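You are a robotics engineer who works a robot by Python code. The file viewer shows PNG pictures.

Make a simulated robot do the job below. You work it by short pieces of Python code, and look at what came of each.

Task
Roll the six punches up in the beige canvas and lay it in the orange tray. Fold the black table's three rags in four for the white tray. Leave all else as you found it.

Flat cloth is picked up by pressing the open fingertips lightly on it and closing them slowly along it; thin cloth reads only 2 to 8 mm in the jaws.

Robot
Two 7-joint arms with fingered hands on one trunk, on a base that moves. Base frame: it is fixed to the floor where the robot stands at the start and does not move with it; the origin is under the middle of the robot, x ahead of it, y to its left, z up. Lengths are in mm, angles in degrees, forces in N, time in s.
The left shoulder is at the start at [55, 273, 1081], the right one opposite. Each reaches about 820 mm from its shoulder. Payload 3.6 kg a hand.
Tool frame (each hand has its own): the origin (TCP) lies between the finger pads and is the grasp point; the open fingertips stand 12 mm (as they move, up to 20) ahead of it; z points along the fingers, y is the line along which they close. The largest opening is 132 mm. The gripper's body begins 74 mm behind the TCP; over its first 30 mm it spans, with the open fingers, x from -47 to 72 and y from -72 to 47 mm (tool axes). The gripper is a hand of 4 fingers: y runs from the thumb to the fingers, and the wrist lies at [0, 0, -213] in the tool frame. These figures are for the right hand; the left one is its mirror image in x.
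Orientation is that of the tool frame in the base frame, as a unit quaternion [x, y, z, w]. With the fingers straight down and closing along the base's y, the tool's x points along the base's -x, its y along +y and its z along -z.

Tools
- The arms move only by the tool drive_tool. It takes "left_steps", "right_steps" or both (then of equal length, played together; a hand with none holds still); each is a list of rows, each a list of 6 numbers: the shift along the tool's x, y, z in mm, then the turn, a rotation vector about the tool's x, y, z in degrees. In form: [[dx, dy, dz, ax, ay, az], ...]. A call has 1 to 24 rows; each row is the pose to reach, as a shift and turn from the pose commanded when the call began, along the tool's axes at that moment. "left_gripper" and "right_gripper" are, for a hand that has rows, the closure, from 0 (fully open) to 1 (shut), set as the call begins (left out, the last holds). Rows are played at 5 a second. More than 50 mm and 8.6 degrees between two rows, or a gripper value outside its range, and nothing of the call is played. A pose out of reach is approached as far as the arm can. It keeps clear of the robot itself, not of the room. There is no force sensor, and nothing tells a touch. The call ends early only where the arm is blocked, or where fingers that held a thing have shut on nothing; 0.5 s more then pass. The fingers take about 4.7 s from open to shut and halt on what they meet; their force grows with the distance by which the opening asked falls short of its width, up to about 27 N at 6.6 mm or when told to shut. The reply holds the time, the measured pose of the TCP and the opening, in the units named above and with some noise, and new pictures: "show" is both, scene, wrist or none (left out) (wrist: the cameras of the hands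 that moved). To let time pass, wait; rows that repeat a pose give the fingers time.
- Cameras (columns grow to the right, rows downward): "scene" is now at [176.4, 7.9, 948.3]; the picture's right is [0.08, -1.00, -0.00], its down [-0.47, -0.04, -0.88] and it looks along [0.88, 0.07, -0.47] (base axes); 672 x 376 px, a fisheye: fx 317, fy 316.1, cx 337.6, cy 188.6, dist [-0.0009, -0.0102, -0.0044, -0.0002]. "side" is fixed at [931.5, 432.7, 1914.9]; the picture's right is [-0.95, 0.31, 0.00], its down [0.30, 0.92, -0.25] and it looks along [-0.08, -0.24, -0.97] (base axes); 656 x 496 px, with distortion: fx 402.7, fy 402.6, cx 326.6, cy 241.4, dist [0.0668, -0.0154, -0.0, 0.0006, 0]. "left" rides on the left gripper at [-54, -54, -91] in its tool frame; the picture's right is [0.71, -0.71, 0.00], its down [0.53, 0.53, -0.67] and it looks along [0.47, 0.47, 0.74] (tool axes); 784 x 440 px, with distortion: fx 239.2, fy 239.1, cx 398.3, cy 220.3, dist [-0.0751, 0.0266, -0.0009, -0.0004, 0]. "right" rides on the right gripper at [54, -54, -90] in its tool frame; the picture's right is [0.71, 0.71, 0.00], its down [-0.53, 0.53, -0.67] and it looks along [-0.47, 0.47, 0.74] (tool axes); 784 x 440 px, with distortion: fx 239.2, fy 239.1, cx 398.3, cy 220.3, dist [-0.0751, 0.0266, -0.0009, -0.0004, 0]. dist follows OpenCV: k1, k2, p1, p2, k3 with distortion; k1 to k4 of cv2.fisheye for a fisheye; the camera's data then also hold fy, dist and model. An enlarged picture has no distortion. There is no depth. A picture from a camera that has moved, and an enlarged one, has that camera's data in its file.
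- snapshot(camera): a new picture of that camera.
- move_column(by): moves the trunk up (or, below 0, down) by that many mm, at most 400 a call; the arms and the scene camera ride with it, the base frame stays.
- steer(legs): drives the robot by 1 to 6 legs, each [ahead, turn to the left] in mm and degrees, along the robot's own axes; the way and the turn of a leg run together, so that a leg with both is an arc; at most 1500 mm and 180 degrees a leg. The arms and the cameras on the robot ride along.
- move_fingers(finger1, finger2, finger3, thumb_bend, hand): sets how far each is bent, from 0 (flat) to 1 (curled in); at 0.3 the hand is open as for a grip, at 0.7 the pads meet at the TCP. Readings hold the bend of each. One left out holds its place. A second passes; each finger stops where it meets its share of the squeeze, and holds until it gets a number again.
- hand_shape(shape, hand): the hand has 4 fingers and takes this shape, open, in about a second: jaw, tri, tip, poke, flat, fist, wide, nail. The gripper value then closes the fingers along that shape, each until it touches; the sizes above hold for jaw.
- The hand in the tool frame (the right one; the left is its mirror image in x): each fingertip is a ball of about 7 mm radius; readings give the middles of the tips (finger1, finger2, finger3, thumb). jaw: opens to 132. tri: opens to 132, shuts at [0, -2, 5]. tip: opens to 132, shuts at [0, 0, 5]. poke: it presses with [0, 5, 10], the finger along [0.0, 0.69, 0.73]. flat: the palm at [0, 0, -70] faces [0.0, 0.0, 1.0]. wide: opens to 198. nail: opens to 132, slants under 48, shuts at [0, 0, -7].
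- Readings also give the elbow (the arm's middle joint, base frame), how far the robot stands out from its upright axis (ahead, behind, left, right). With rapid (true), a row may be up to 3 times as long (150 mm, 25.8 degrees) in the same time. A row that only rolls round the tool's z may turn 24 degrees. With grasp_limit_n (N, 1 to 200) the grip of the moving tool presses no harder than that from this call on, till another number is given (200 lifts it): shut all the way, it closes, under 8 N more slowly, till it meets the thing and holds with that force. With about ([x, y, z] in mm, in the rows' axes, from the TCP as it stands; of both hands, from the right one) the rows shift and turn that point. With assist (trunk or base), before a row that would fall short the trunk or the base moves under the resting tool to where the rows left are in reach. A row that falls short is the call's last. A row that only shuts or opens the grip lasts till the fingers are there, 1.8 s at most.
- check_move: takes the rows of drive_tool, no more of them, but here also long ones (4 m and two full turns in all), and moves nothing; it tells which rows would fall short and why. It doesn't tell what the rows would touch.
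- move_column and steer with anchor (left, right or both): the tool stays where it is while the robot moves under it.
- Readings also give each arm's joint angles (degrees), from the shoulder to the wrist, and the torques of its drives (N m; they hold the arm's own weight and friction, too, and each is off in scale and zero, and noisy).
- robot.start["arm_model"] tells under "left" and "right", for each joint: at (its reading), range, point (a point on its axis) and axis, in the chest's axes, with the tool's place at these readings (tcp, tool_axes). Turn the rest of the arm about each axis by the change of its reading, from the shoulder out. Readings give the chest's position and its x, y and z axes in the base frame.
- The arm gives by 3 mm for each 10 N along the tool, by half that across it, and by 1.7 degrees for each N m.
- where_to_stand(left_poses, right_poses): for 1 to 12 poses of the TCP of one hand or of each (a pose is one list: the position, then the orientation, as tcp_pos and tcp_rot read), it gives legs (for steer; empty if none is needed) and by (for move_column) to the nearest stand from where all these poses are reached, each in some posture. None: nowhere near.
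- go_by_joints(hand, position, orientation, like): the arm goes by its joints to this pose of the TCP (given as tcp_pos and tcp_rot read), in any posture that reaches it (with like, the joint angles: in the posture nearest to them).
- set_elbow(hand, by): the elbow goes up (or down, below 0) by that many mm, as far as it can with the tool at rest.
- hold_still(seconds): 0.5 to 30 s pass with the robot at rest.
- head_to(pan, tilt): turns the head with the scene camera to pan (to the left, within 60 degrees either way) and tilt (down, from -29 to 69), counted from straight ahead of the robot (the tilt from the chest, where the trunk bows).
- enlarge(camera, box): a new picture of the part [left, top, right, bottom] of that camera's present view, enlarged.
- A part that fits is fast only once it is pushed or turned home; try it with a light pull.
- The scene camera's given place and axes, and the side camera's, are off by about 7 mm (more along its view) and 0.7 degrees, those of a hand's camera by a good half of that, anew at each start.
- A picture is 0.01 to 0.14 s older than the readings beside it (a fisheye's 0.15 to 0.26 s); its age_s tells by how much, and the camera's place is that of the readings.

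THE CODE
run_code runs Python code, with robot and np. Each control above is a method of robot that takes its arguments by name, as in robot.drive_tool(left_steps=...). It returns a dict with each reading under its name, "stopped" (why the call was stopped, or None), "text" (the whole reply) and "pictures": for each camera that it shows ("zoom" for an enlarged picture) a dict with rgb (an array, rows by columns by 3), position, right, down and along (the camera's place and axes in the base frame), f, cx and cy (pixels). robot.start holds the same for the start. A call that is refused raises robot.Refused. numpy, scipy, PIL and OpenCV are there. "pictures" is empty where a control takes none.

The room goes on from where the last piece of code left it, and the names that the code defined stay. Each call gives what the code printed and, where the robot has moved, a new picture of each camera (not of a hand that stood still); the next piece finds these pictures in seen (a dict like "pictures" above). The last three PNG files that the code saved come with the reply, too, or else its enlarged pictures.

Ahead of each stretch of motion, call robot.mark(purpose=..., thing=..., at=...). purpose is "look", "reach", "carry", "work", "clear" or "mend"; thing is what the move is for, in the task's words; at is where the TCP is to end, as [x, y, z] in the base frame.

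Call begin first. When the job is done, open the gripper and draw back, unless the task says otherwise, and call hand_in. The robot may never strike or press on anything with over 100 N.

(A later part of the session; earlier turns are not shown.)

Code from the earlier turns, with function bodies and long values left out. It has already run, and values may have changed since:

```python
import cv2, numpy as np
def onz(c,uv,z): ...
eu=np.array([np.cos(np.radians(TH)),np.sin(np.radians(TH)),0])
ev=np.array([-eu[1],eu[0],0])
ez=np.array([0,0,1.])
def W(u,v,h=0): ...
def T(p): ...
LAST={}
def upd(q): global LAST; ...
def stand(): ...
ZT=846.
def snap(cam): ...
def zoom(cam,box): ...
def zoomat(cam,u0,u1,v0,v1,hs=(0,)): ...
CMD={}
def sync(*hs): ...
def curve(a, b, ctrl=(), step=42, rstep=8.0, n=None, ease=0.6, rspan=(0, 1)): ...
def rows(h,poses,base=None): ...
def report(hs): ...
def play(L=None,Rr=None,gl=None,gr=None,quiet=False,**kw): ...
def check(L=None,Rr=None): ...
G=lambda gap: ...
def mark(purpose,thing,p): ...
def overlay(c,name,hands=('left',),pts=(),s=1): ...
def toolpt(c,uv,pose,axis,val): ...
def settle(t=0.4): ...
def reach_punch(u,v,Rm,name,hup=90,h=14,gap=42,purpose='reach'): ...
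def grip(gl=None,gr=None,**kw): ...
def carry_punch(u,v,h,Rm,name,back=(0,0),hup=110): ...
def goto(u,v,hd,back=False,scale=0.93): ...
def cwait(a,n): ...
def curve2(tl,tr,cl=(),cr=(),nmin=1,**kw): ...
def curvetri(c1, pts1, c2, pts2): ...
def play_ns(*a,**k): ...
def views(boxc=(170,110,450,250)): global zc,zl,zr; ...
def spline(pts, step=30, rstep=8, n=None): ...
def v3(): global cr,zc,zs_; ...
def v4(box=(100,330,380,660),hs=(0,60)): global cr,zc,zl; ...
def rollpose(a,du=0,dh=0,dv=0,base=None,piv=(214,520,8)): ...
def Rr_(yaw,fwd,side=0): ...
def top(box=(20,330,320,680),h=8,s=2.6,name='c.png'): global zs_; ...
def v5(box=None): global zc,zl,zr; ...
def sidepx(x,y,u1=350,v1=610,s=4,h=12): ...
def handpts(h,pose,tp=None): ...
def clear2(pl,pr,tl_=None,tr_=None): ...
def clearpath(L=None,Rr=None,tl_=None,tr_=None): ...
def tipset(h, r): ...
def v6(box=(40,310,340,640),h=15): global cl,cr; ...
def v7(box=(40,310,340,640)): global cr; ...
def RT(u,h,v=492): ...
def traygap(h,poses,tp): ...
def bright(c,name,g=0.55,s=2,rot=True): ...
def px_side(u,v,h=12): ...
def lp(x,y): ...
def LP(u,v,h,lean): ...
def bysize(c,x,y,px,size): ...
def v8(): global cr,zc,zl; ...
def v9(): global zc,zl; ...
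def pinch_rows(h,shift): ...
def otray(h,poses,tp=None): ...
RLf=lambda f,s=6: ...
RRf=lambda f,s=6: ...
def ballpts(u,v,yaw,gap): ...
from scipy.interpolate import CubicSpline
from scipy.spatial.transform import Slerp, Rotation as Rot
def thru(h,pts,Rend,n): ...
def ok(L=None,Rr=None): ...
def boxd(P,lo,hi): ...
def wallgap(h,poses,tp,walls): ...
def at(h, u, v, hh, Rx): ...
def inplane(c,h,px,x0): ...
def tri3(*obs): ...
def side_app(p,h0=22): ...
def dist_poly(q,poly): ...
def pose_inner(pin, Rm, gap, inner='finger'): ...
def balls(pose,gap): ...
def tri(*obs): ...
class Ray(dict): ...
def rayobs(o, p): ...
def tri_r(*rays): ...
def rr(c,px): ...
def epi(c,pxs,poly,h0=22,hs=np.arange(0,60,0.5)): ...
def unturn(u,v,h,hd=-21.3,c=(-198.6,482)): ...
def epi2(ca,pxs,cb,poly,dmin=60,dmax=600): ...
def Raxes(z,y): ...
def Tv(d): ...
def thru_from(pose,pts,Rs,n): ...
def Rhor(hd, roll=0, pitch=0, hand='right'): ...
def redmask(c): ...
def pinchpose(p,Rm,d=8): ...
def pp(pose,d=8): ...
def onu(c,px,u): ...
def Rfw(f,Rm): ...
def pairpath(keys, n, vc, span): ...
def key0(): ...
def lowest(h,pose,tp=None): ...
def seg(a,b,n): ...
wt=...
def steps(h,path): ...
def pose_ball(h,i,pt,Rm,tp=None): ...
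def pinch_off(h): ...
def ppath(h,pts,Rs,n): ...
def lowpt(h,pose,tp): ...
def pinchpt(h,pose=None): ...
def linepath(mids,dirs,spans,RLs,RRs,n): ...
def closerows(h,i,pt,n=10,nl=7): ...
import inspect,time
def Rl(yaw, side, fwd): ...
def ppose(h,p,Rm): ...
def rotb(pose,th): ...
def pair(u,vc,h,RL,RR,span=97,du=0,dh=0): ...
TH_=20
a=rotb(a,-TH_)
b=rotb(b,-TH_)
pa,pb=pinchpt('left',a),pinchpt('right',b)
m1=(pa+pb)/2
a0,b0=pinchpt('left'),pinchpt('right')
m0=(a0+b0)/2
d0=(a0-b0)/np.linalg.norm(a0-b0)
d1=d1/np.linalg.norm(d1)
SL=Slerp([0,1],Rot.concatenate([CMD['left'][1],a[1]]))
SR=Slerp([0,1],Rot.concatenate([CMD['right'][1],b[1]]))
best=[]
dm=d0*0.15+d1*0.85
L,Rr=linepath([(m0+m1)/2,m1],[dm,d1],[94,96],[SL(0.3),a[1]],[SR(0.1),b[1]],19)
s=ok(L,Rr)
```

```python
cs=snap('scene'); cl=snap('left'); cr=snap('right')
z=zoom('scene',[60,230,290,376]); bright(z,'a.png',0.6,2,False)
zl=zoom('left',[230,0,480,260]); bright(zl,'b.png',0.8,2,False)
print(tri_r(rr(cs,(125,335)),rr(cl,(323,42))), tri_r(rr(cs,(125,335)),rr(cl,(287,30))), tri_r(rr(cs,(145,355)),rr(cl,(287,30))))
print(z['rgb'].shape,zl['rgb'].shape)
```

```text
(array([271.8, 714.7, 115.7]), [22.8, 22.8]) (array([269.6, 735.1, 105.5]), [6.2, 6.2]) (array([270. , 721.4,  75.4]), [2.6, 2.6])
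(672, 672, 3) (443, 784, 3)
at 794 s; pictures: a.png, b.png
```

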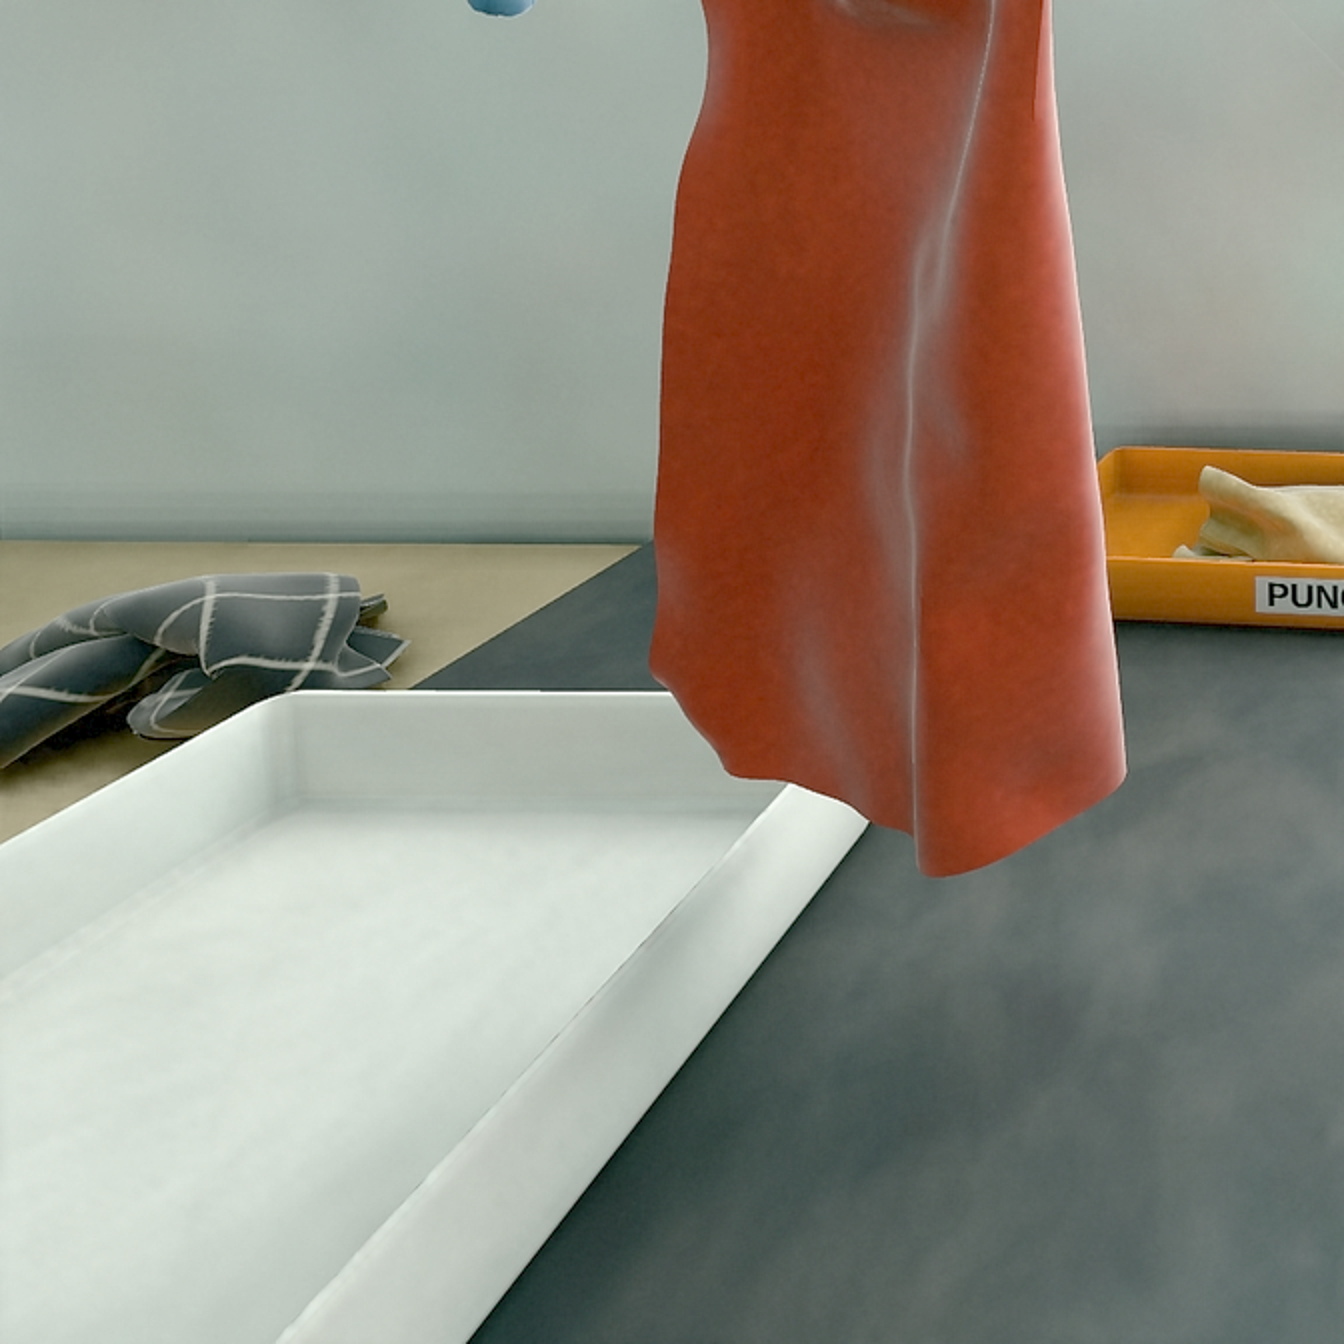

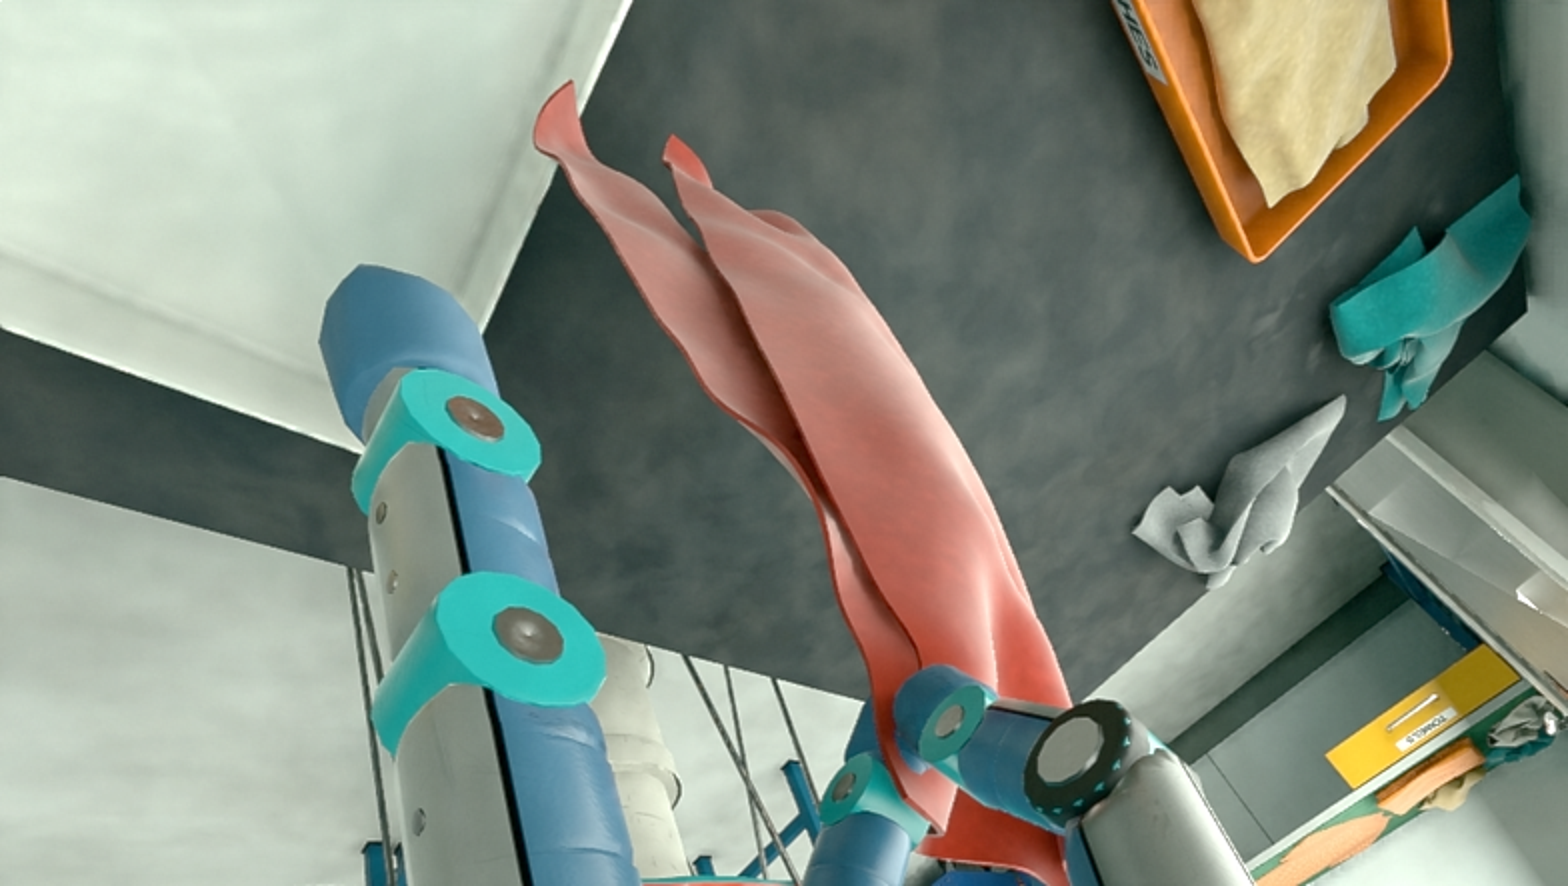

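```python
mark('carry','red rag',rotb(CMD['right'],20)[0])
q=upd(robot.steer(legs=[[0,20]])); sync('left','right'); print(stand())
q=upd(robot.head_to(pan=22,tilt=22)); sync('left','right')
print(pinchpt('left'),pinchpt('right'))
c=snap('scene'); bright(c,'a.png',0.7,2,False)
z=zoomat('side',60,400,640,980,hs=(0,100)); bright(z,'b.png',0.9,2,False)
```

```text
(np.float64(-193.98521153315102), np.float64(445.26871404404625), 20.0)
[167.4 843.9 355.9] [168.1 748.1 355.6]
at 799 s; pictures: scene, right, left, side, a.png, b.png
```

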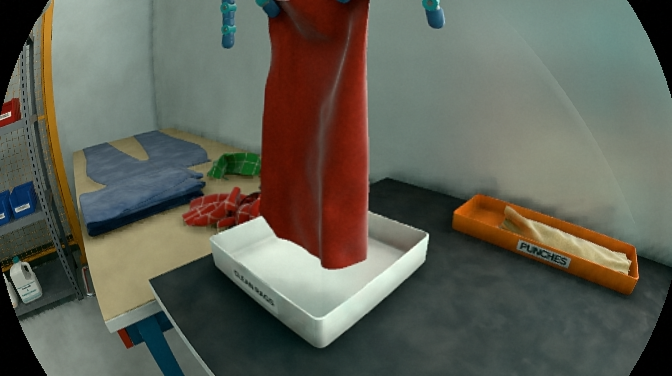

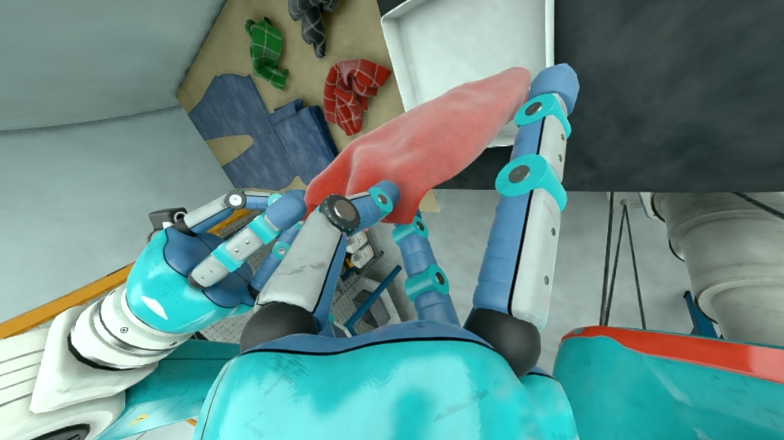

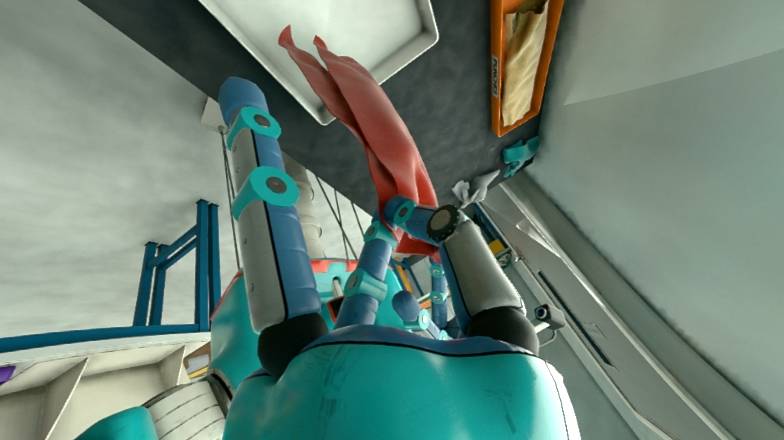

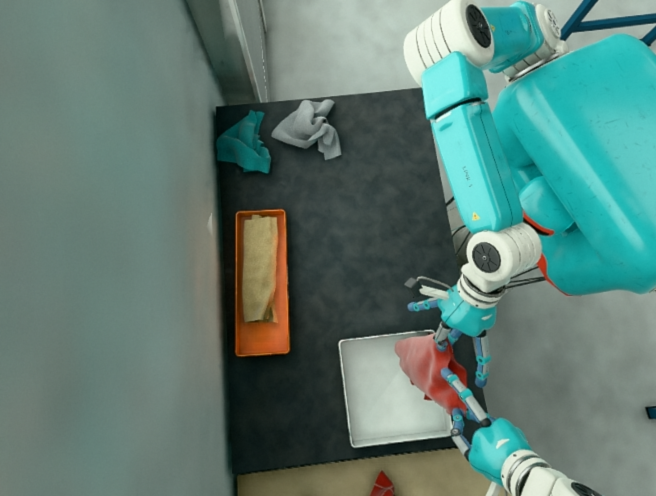

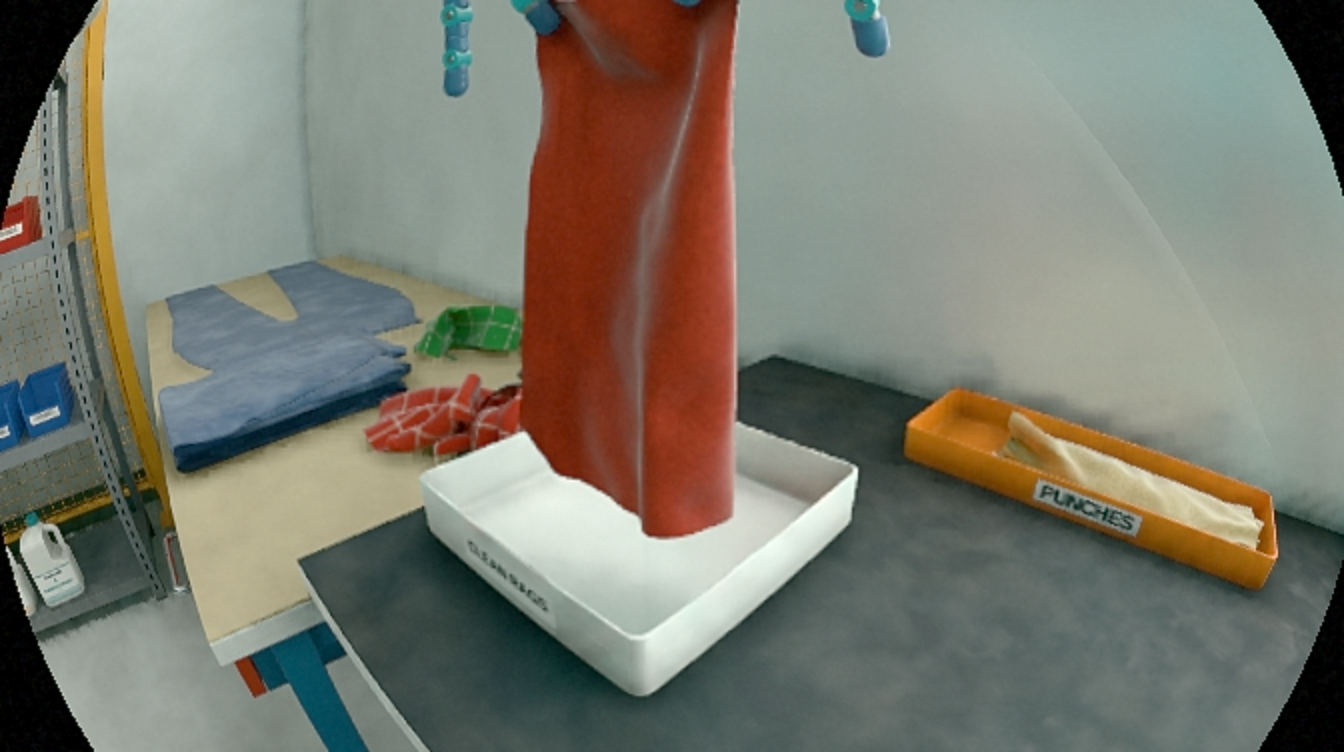

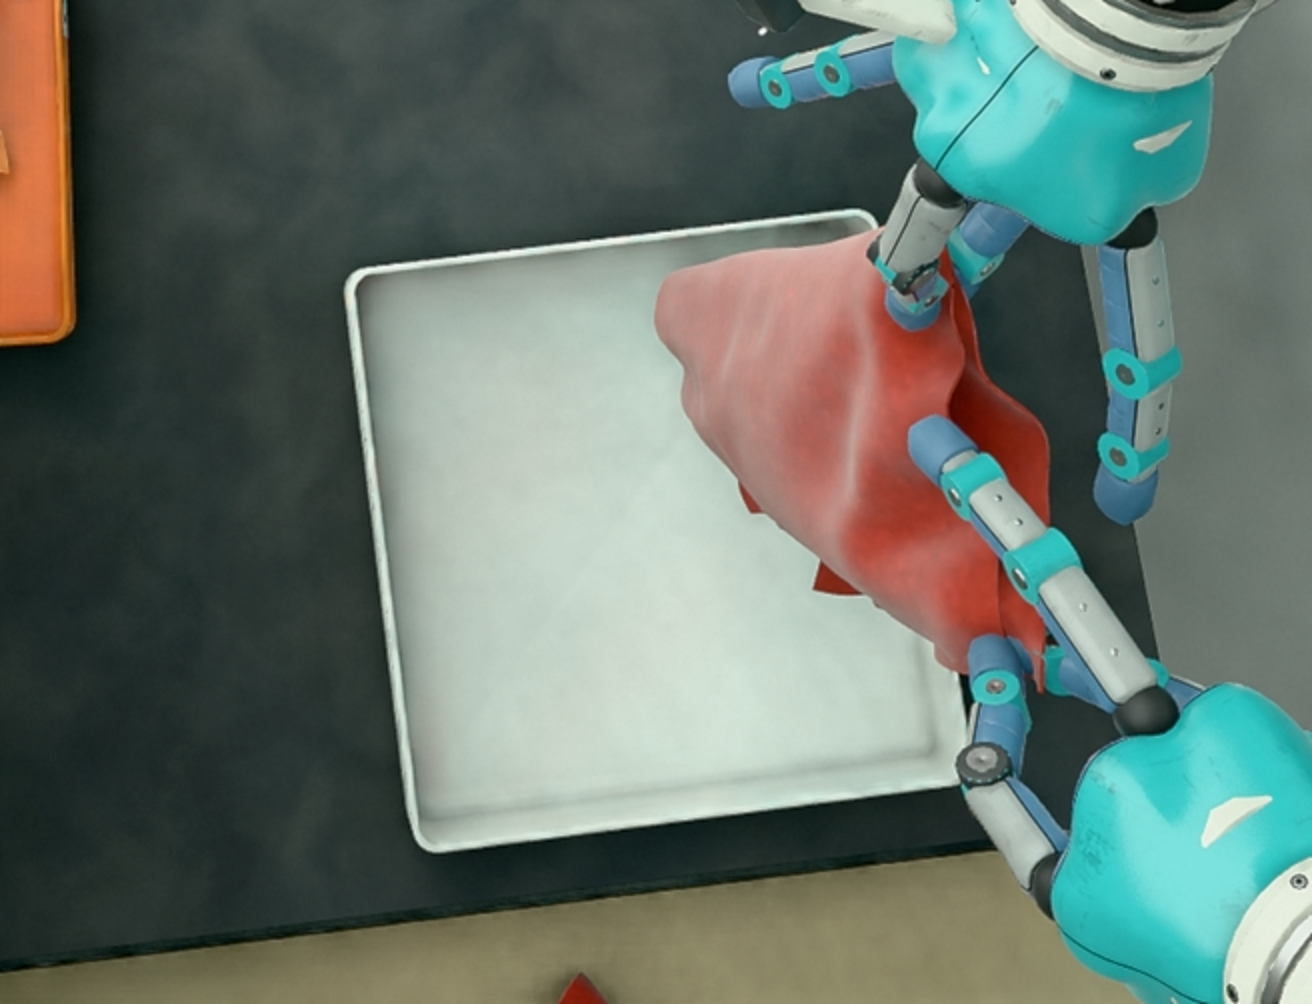

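```python
zs=z
for nm,px in (('fold',(655,320)),('foldR',(668,275)),('k3',(748,512)),('k4',(815,590))): print(nm,T(onz(zs,[(px[0]/2,px[1]/2)],ZT+72)[0]) if True else 0)
for nm,px in (('farR',(346,270)),('farL',(418,855)),('nearR',(876,208))): print(nm,T(onz(zs,[(px[0]/2,px[1]/2)],ZT+47)[0]))
cl=snap('left'); cr=snap('right'); cs=snap('scene')
for nm,c_,px in (('L nearR',cl,(324,119)),('L farR',cl,(440,40)),('R farL',cr,(381,16)),('R nearL?',cr,(405,108)),('R Rwall',cr,(553,30)),('S nearR',cs,(320,320)),('S farR',cs,(430,233)),('S nearL',cs,(209,238))): print(nm,T(onz(c_,[px],ZT+47)[0]))
zz=zoomat('side',120,220,720,880,hs=(350,)); bright(zz,'a.png',0.8,2,False)
```

```text
fold [207.  750.6  72. ]
foldR [198.8 732.8  72. ]
k3 [179.8 831.3  72. ]
k4 [157.  864.4  72. ]
farR [334.3 716.1  47. ]
farL [331.4 951.9  47. ]
nearR [ 98.7 714.5  47. ]
L nearR [108.4 716.2  47. ]
L farR [335.6 706.3  47. ]
R farL [333.2 954.7  47. ]
R nearL? [187.2 956.1  47. ]
R Rwall [231.1 716.1  47. ]
S nearR [107.  718.8  47. ]
S farR [342.1 721.3  47. ]
S nearL [103.4 952.8  47. ]
at 799 s; pictures: a.png
```

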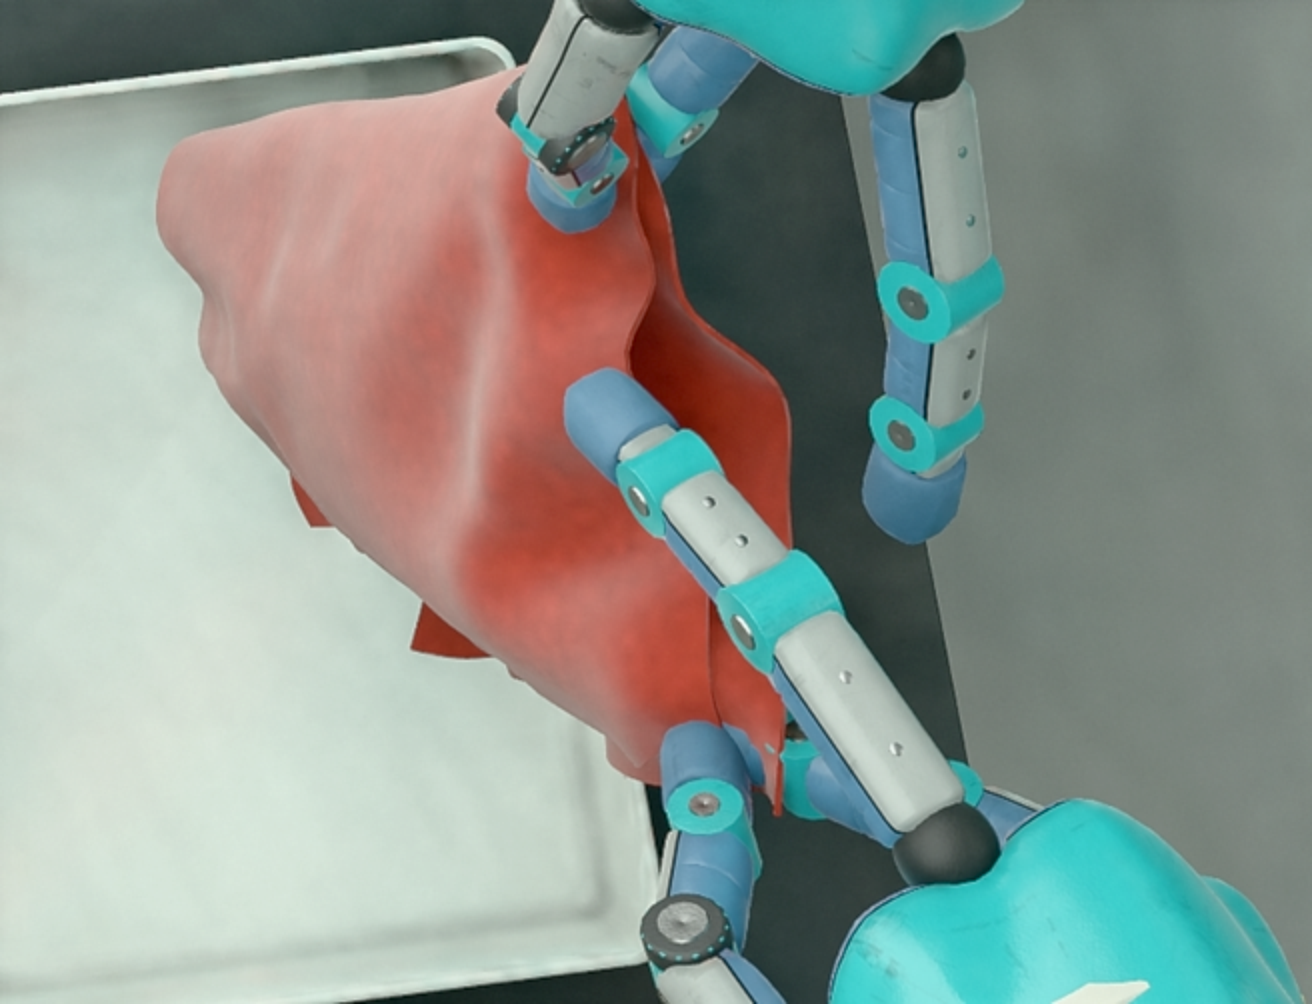

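```python
EU=np.array([eu,ev,ez]); O0=W(0,0,0)
def Tn(P): return (np.asarray(P)-O0)@EU.T
def wg(h,ps,tp,floor=4):
    P,r=handpts(h,ps,tp); Q=Tn(P)+(np.array([0,3,-4]) if h=='left' else np.array([0,-3,-4]))
    return min(min((boxd(Q,lo,hi)-r).min() for lo,hi in wt),(Q[:,2]-r-floor).min())
tLo=tipset('left',[96,20,96,20]); tRo=tipset('right',[96,20,96,20]); tLc=LAST['left_fingertips']; tRc=LAST['right_fingertips']
def evalx(x,u=178,span=99,floor=4):
    yl,yr,sl,sr,fl,fr,vc,h=x
    a,b=pair(u,vc,h,Rl(yl,-sl,fl),Rl(yr,sr,fr),span)
    return min(clear2(a,b,tLo,tRo)[0],clear2(a,b,tLc,tRc)[0]),min(wg('left',a,tLo,floor),wg('left',a,tLc,floor)),min(wg('right',b,tRo,floor),wg('right',b,tRc,floor))
def cost(x):
    c,wl,wr=evalx(x); yl,yr,sl,sr,fl,fr,vc,h=x
    return h+0.25*(abs(yl-100)+abs(yr-100))+0.1*(max(0,15-fl)+max(0,15-fr))+5*(max(0,10-c)+max(0,9-wl)+max(0,9-wr))+3*max(0,811-vc)+3*max(0,vc-850)
from scipy.optimize import differential_evolution
t0=time.time()
for seed in (0,1):
    r=differential_evolution(cost,[(90,140),(90,140),(0,45),(0,45),(0,50),(0,50),(800,850),(25,100)],popsize=6,maxiter=45,seed=seed,polish=False,tol=1e-4)
    print(np.round(r.x,0),round(r.fun,1),np.round(evalx(r.x),1),time.time()-t0)
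```

```text
[120. 120.  13.   1.   1.  32. 849.  39.] 50.8 [10.1  9.7  9. ] 6.761385679244995
[ 94. 114.  27.  11.  35.  40. 841.  52.] 58.5 [10.   8.8  9.3] 13.473969459533691
at 799 s; pictures: none, as the robot has not moved
```

```python
def cost(x):
    c,wl,wr=evalx(x,u=182); yl,yr,sl,sr,fl,fr,vc,h=x
    return h+0.2*(abs(yl-100)+abs(yr-100))+0.2*(max(0,15-fl)+max(0,15-fr))+5*(max(0,12-c)+max(0,11-wl)+max(0,11-wr))+3*max(0,809-vc)+3*max(0,vc-850)
for seed in (2,3,4,5):
    r=differential_evolution(cost,[(90,140),(90,140),(-5,45),(-5,45),(0,50),(0,50),(800,850),(25,100)],popsize=7,maxiter=60,seed=seed,polish=False,tol=1e-4)
    print(np.round(r.x,0),round(r.fun,1),np.round(evalx(r.x,u=182),1))
```

```text
[ 92. 124.  22.   6.  35.  32. 846.  49.] 55.1 [12.  12.1 11.5]
[ 96. 132.  23.  15.  35.  16. 848.  51.] 59.7 [13.4 11.  10.8]
[ 94. 140.  22.  37.  37.  20. 849.  50.] 59.3 [16.3 12.4 10.9]
[114. 118.  15.  11.   7.  43. 849.  49.] 60.2 [12.1 15.2 10.3]
at 799 s; pictures: none, as the robot has not moved
```

```python
def keypath(keys,n,ease=0.5):
    # keys: (u,vc,h,span,du,RL,RR); starts from the present pose
    a,b=pinchpt('left'),pinchpt('right'); m=(a+b)/2
    K=np.array([(m[0],m[1],m[2],np.linalg.norm(a-b),a[0]-b[0],a[2]-b[2])]+[tuple(k[:5])+(0,) for k in keys],float)
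    d=np.r_[0,np.cumsum(np.linalg.norm(np.diff(K[:,:3],axis=0),axis=1)+8)]; t=d/d[-1]
    from scipy.interpolate import PchipInterpolator as P_
    c3=CubicSpline(t,K[:,[0,2]],bc_type='natural'); c2=P_(t,K[:,[1,3,4,5]])
    sl=Slerp(t,Rot.concatenate([CMD['left'][1]]+[k[5] for k in keys])); sr=Slerp(t,Rot.concatenate([CMD['right'][1]]+[k[6] for k in keys]))
    L=[];Rr=[]
    for x in np.linspace(0,1,n+1)[1:]:
        x=min(1,(1-ease)*x+ease*(3*x*x-2*x**3)); u,h=c3(x); vc,s,du,dh=c2(x)
        a,b=pair(u,vc,h,sl(x),sr(x),s,du,dh); L.append(a); Rr.append(b)
    return L,Rr
VC=847
k1=[(150,VC,312,99,4,Rl(112,-24,12),Rl(112,30,15))]
k2=[(152,VC,290,99,4,Rl(112,-24,12),Rl(112,30,15)),(179,VC,269,99,3,Rl(112,-24,13),Rl(112,30,20)),(219,VC,246,99,2,Rl(112,-24,15),Rl(112,28,28)),(268,VC,203,99,0,Rl(113,-22,18),Rl(114,24,38)),(316,VC,152,99,0,Rl(114,-20,18),Rl(116,20,46)),
    (285,VC,138,99,0,Rl(114,-19,15),Rl(117,17,46)),(243,VC,109,99,0,Rl(114,-17,12),Rl(118,14,45)),(208,VC+1,76,99,0,Rl(114,-16,9),Rl(118,12,44)),(181,VC+2,50,99,0,Rl(114,-15,7),Rl(118,11,43))]
L,Rr=keypath(k1+k2,30)
print(clearpath(L,Rr)); print([int(wg('left',p,tLc)) for p in L]); print([int(wg('right',p,tRc)) for p in Rr]); print(ok(L,Rr)[:500])
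```

```text
[20, 20, 20, 21, 21, 21, 21, 21, 21, 21, 20, 20, 19, 19, 19, 19, 19, 20, 20, 20, 20, 19, 19, 19, 19, 19, 19, 18, 18, 18]
[260, 254, 247, 240, 230, 218, 204, 192, 183, 174, 164, 154, 142, 129, 114, 98, 83, 71, 64, 59, 52, 44, 36, 28, 22, 19, 18, 17, 16, 15]
[267, 261, 254, 247, 237, 225, 212, 201, 193, 187, 181, 174, 167, 156, 139, 122, 106, 92, 85, 79, 73, 66, 58, 52, 47, 42, 34, 26, 19, 12]
right hand would fall short: row 15, 16, 17, 18, 19, 20, 21, 22, 23, 24 (row 15: the arm would meet the robot's body; short by 23.0 mm and 4.0 degrees; no clear posture reaches the last pose from here; it does with the tool turned by [20.0, 10.0, 20.0] degrees about the base axes; with assist the robot looks for a place from which the rows are in reach)
left fingertips at the last pose, as now bent (base frame): [[768.0, 730.0, 879.0], [778.0, 649.0, 894.0], [798.0, 581.0, 921.0], [784.0, 652.0,
at 799 s; pictures: scene, side
```

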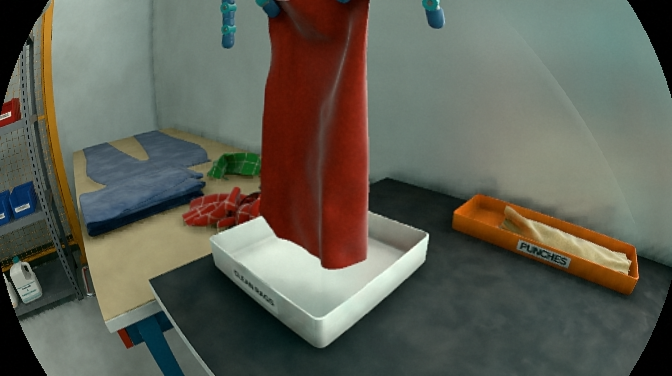

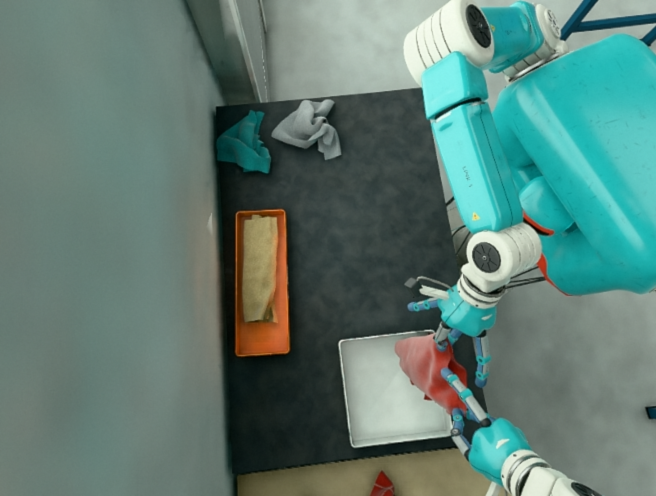

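```python
def rotb(pose,th):
    su,sv,hd=stand(); c=W(su+55*np.cos(np.radians(hd)),sv+55*np.sin(np.radians(hd)),0); Q=Rot.from_rotvec(np.radians(th)*ez); return (c+Q.apply(pose[0]-c),Q*pose[1])
for th in (5,10,15):
    print(th,ok([rotb(p,-th) for p in L],[rotb(p,-th) for p in Rr])[:260].replace('\n',' '))
for seed in (2,3,4):
    r=differential_evolution(cost,[(90,130),(90,130),(-5,45),(26,45),(0,50),(0,50),(800,850),(25,100)],popsize=7,maxiter=50,seed=seed,polish=False,tol=1e-4)
    print(np.round(r.x,0),round(r.fun,1),np.round(evalx(r.x,u=182),1))
```

```text
5 right hand would fall short: row 18, 19, 20, 21, 22, 23, 24 (row 18: the arm would meet the robot's body; short by 15.0 mm and 1.0 degrees; no clear posture reaches the last pose from here; it does with the tool turned by [21.0, 8.0, 20.0] degrees about the ba
10 left hand would fall short: row 14, 15 (row 14: the arm is stretched; short by 4.0 mm and 0.0 degrees; another posture of the arm reaches the last pose; with assist the robot looks for a place from which the rows are in reach) right hand would fall short: row 
15 left hand would fall short: row 13, 14, 15, 16, 17 (row 13: the arm is stretched; short by 18.0 mm and 0.0 degrees; another posture of the arm reaches the last pose; with assist the robot looks for a place from which the rows are in reach) right hand would fal
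[111. 116.  23.  27.  12.  47. 849.  60.] 65.8 [13.9 14.4 11.8]
[100. 118.  27.  33.  43.  46. 849.  60.] 63.7 [16.9 13.8 11.6]
[ 98. 115.  22.  26.  46.  49. 847.  60.] 63.3 [12.5 11.7 10.9]
at 799 s; pictures: scene, side
```

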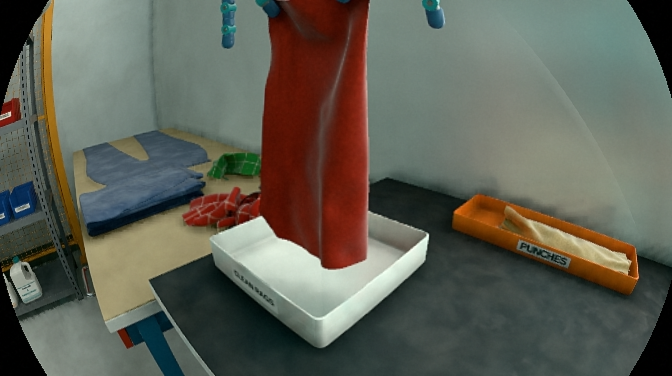

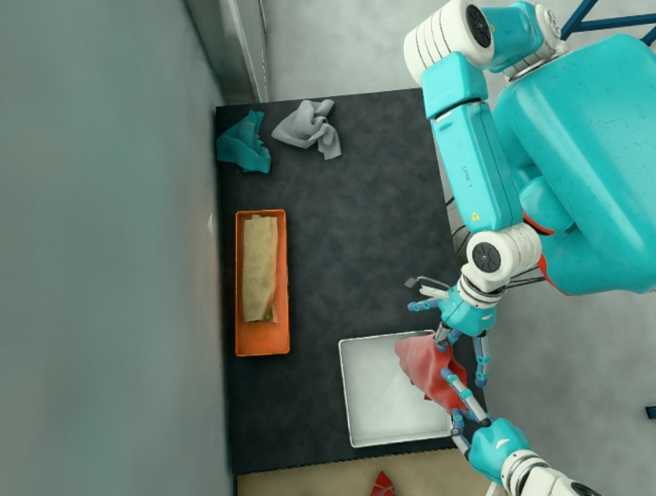

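```python
cands=[]
for seed,vb in ((2,(835,850)),(3,(835,850)),(4,(800,825)),(5,(800,825))):
    r=differential_evolution(cost,[(80,130),(90,135),(-5,45),(26,45),(0,50),(0,25),vb,(25,100)],popsize=7,maxiter=45,seed=seed,polish=False,tol=1e-4)
    yl,yr,sl,sr,fl,fr,vc,h=r.x; a,b=pair(182,vc,h,Rl(yl,-sl,fl),Rl(yr,sr,fr),99)
    print(np.round(r.x,0),round(r.fun,1),np.round(evalx(r.x,u=182),1),ok([a],[b])[:120].replace('\n',' ')); cands.append(r.x)
```

```text
[ 99. 135.  24.  30.  41.  25. 849.  55.] 61.9 [13.  11.9 11.5] every row is in reach left fingertips at the last pose, as now bent (base frame): [[808.0, 724.0, 874.0], [781.0, 648.0,
[ 98. 134.  25.  26.  38.  24. 849.  55.] 61.8 [13.6 11.7 11.9] every row is in reach left fingertips at the last pose, as now bent (base frame): [[809.0, 724.0, 873.0], [781.0, 649.0,
[ 82. 107.   2.  37.   2.  18. 812.  67.] 75.3 [11.9 12.3 11. ] every row is in reach left fingertips at the last pose, as now bent (base frame): [[805.0, 691.0, 917.0], [772.0, 615.0,
[118. 119.   6.  31.   0.  18. 813.  70.] 80.0 [12.2 11.5 11.5] every row is in reach left fingertips at the last pose, as now bent (base frame): [[755.0, 695.0, 915.0], [772.0, 613.0,
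at 799 s; pictures: scene, side
```

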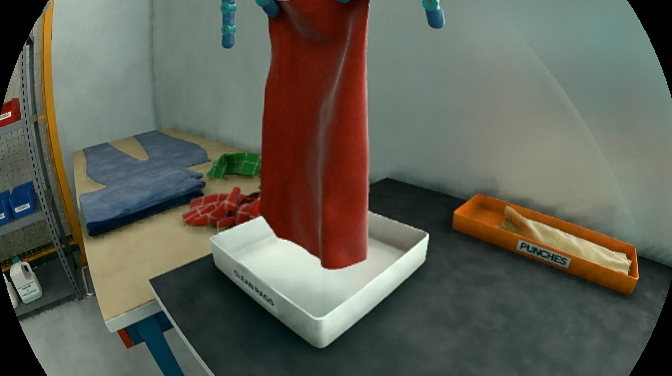

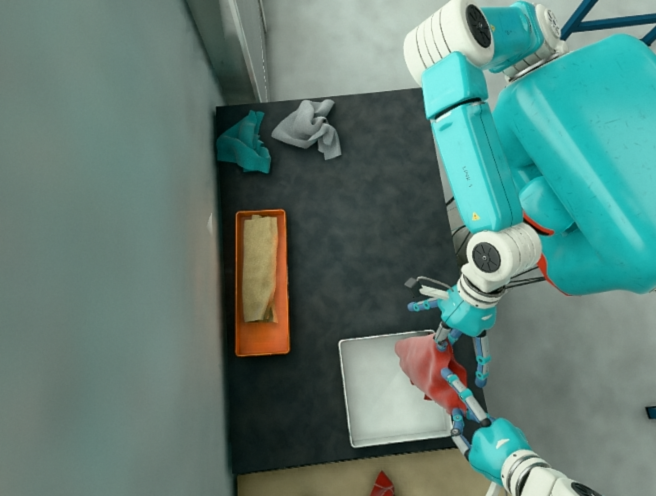

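```python
VC=847
k1=[(150,VC,312,99,4,Rl(110,-24,15),Rl(112,32,15))]
k2=[(152,VC,290,99,4,Rl(110,-24,15),Rl(112,32,15)),(179,VC,269,99,3,Rl(110,-24,18),Rl(112,32,17)),(219,VC,246,99,2,Rl(109,-24,23),Rl(113,32,20)),(268,VC,203,99,0,Rl(108,-25,30),Rl(115,32,24)),(316,VC,152,99,0,Rl(106,-25,37),Rl(118,32,27)),
    (285,VC,138,99,0,Rl(104,-25,38),Rl(121,31,27)),(243,VC,111,99,0,Rl(102,-25,39),Rl(125,30,26)),(208,VC+1,81,99,0,Rl(100,-25,39),Rl(129,29,25)),(181,VC+2,56,99,0,Rl(99,-25,39),Rl(132,28,24))]
L,Rr=keypath(k1+k2,30)
print(clearpath(L,Rr)); print([int(wg('left',p,tLc)) for p in L]); print([int(wg('right',p,tRc)) for p in Rr]); s=ok(L,Rr); print(s[:400])
print(clear2(L[-1],Rr[-1],tLo,tRo),wg('left',L[-1],tLo),wg('right',Rr[-1],tRo))
if s.startswith('every'):
    L,Rr=keypath(k1,7,ease=1.0); print(steps('left',L),steps('right',Rr))
    mark('carry','red rag',Rr[-1][0]); play_ns(L,Rr)
    c=snap('scene'); bright(c,'a.png',0.8,2,False)
    z=zoomat('side',60,400,680,980,hs=(0,100)); bright(z,'b.png',0.9,2,False)
```

```text
[20, 20, 21, 21, 21, 21, 21, 21, 21, 21, 21, 21, 21, 21, 21, 21, 20, 20, 20, 19, 18, 18, 17, 17, 16, 16, 16, 15, 15, 15]
[260, 254, 247, 239, 230, 218, 204, 192, 182, 173, 163, 153, 141, 127, 111, 95, 80, 67, 59, 54, 47, 40, 32, 26, 21, 19, 19, 19, 17, 11]
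[267, 261, 253, 245, 236, 223, 210, 198, 189, 182, 174, 165, 155, 142, 129, 113, 101, 91, 82, 74, 68, 61, 52, 44, 36, 29, 23, 19, 15, 14]
every row is in reach
left fingertips at the last pose, as now bent (base frame): [[808.0, 724.0, 873.0], [780.0, 649.0, 899.0], [758.0, 588.0, 938.0], [782.0, 652.0, 906.0]]
right fingertips at the last pose, as now bent (base frame): [[807.0, 484.0, 904.0], [757.0, 551.0, 897.0], [713.0, 612.0, 909.0], [763.0, 556.0, 907.0]]

(np.float64(16.792508177390516), array([160., 820., 110.]), array([192., 808., 116.])) 12.752438924948539 9.111692874820491
(np.float64(14.9), np.float64(0.0)) (np.float64(14.7), np.float64(0.4))
left tcp [152.8 900.1 319.2] err [-0.3 -0.2  0.7] rot err 0.2 gap 0.0 tip h [280.7 309.5 350.2 315.9] q [ 74.  77. -51.  93. -62.  85.  33.]
right tcp [145.  792.9 319.3] err [-1.1 -0.   0.2] rot err 0.4 gap 0.0 tip h [287.1 308.7 344.8 315.6] q [125.  11. -92.  76. 100. -49. -91.]
at 801 s; pictures: scene, right, left, side, a.png, b.png
```

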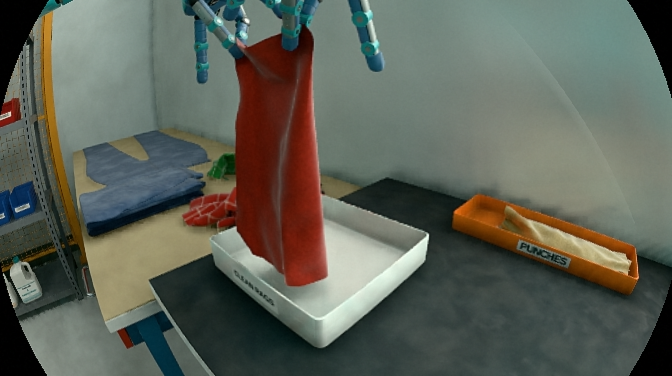

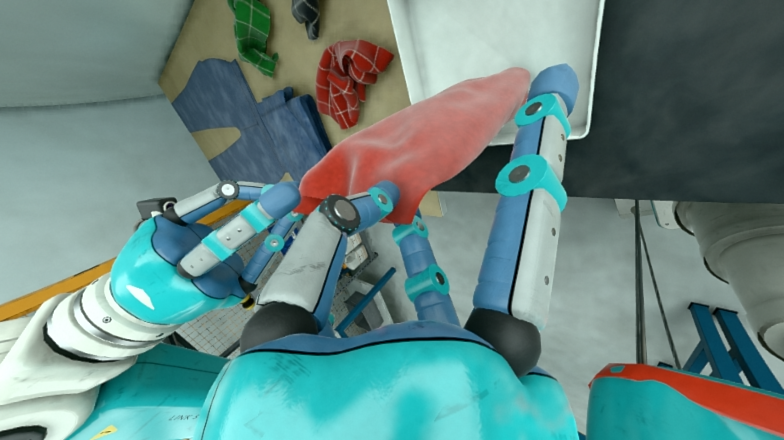

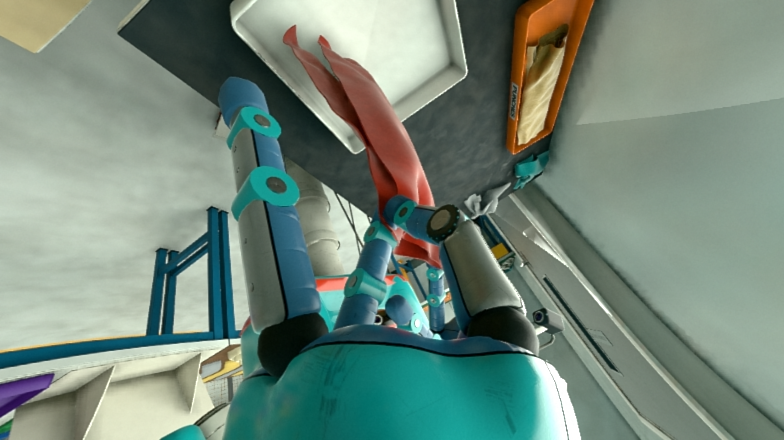

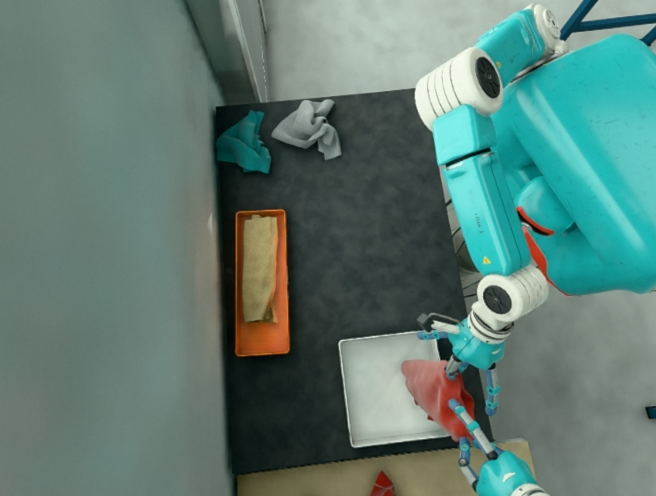

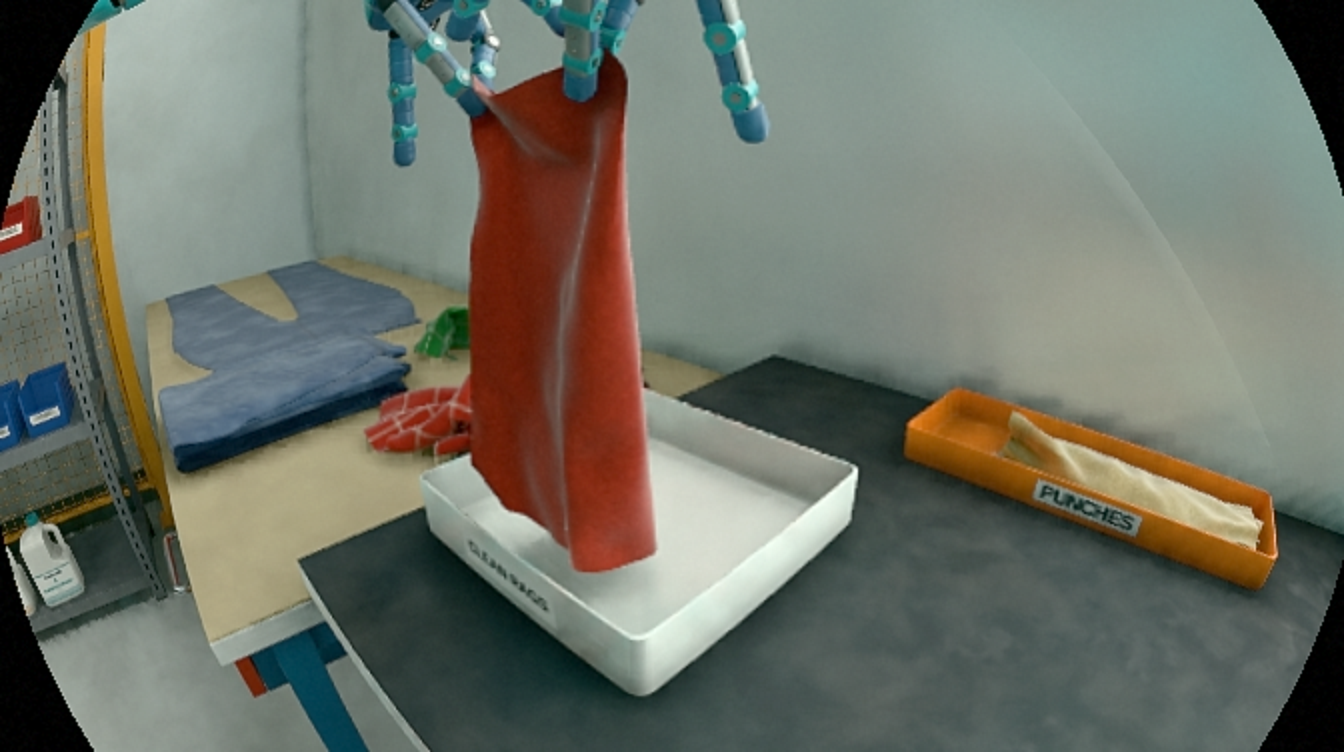

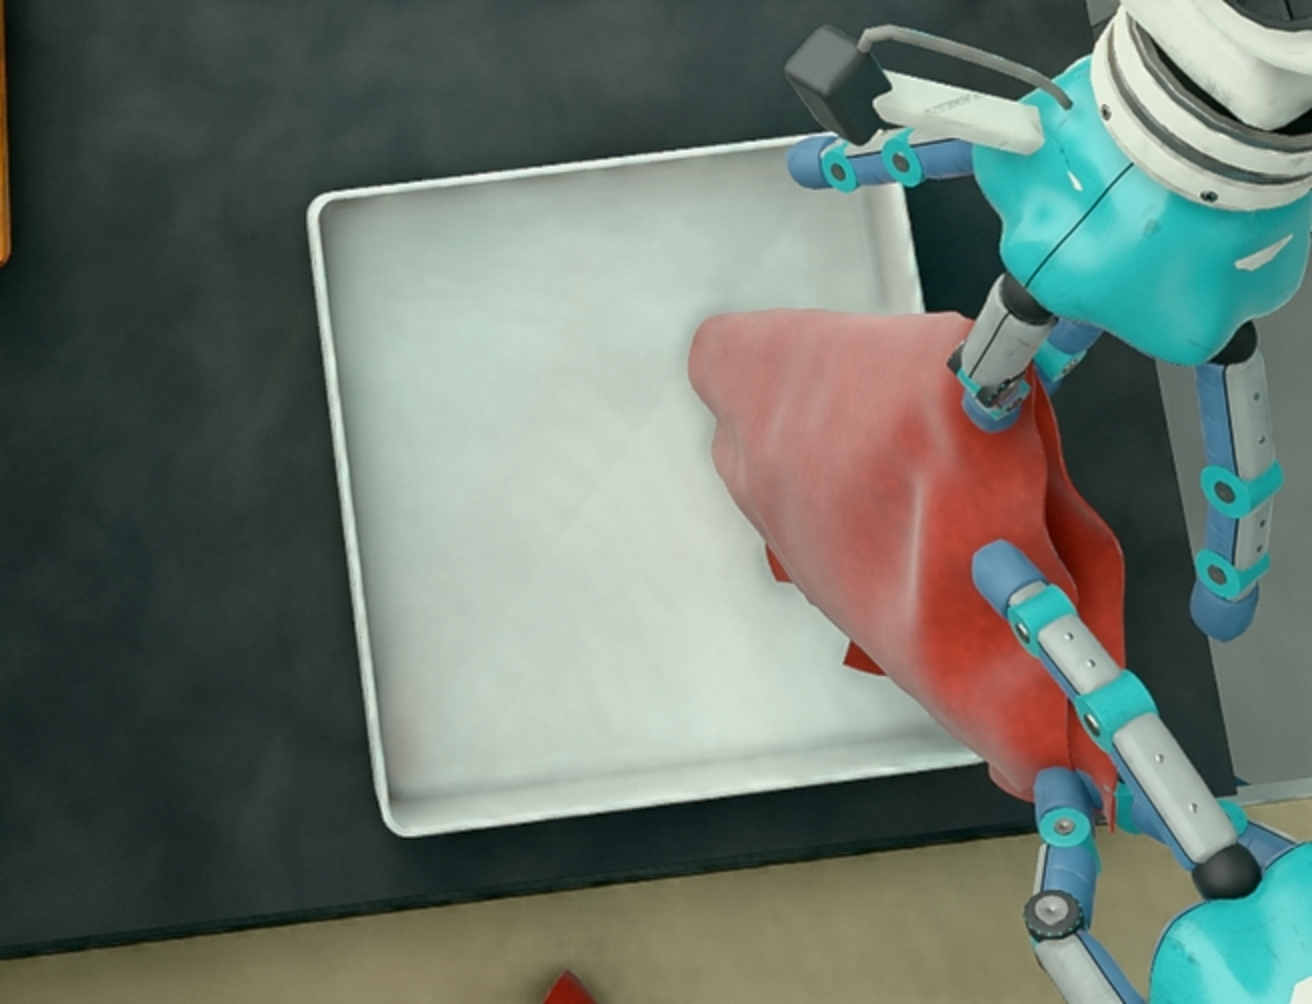

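```python
L,Rr=keypath(k2[:5],13); print(steps('left',L),steps('right',Rr),clearpath(L,Rr))
mark('work','red rag: fold in four into the white tray',Rr[-1][0]); play_ns(L,Rr)
c=zoomat('scene',90,340,700,960,hs=(0,170)); bright(c,'a.png',0.9,2,False)
z=zoomat('side',60,400,680,980,hs=(0,100)); bright(z,'b.png',0.9,2,False)
```

```text
(np.float64(23.1), np.float64(2.7)) (np.float64(23.9), np.float64(1.9)) [21, 21, 21, 21, 21, 21, 21, 21, 21, 21, 20, 20, 20]
left tcp [315.  899.8 160.2] err [ 0.5 -0.5  1.7] rot err 0.4 gap 0.0 tip h [119.7 149.8 193.6 157.5] q [ 61.  53. -53.  70. -77.  55.   5.]
right tcp [311.6 792.7 158.5] err [-1.  -0.2 -0.1] rot err 0.3 gap 0.0 tip h [141.4 147.3 171.  156.5] q [ 102.    4. -103.   55.   81.  -37. -108.]
at 807 s; pictures: scene, right, left, side, a.png, b.png
```

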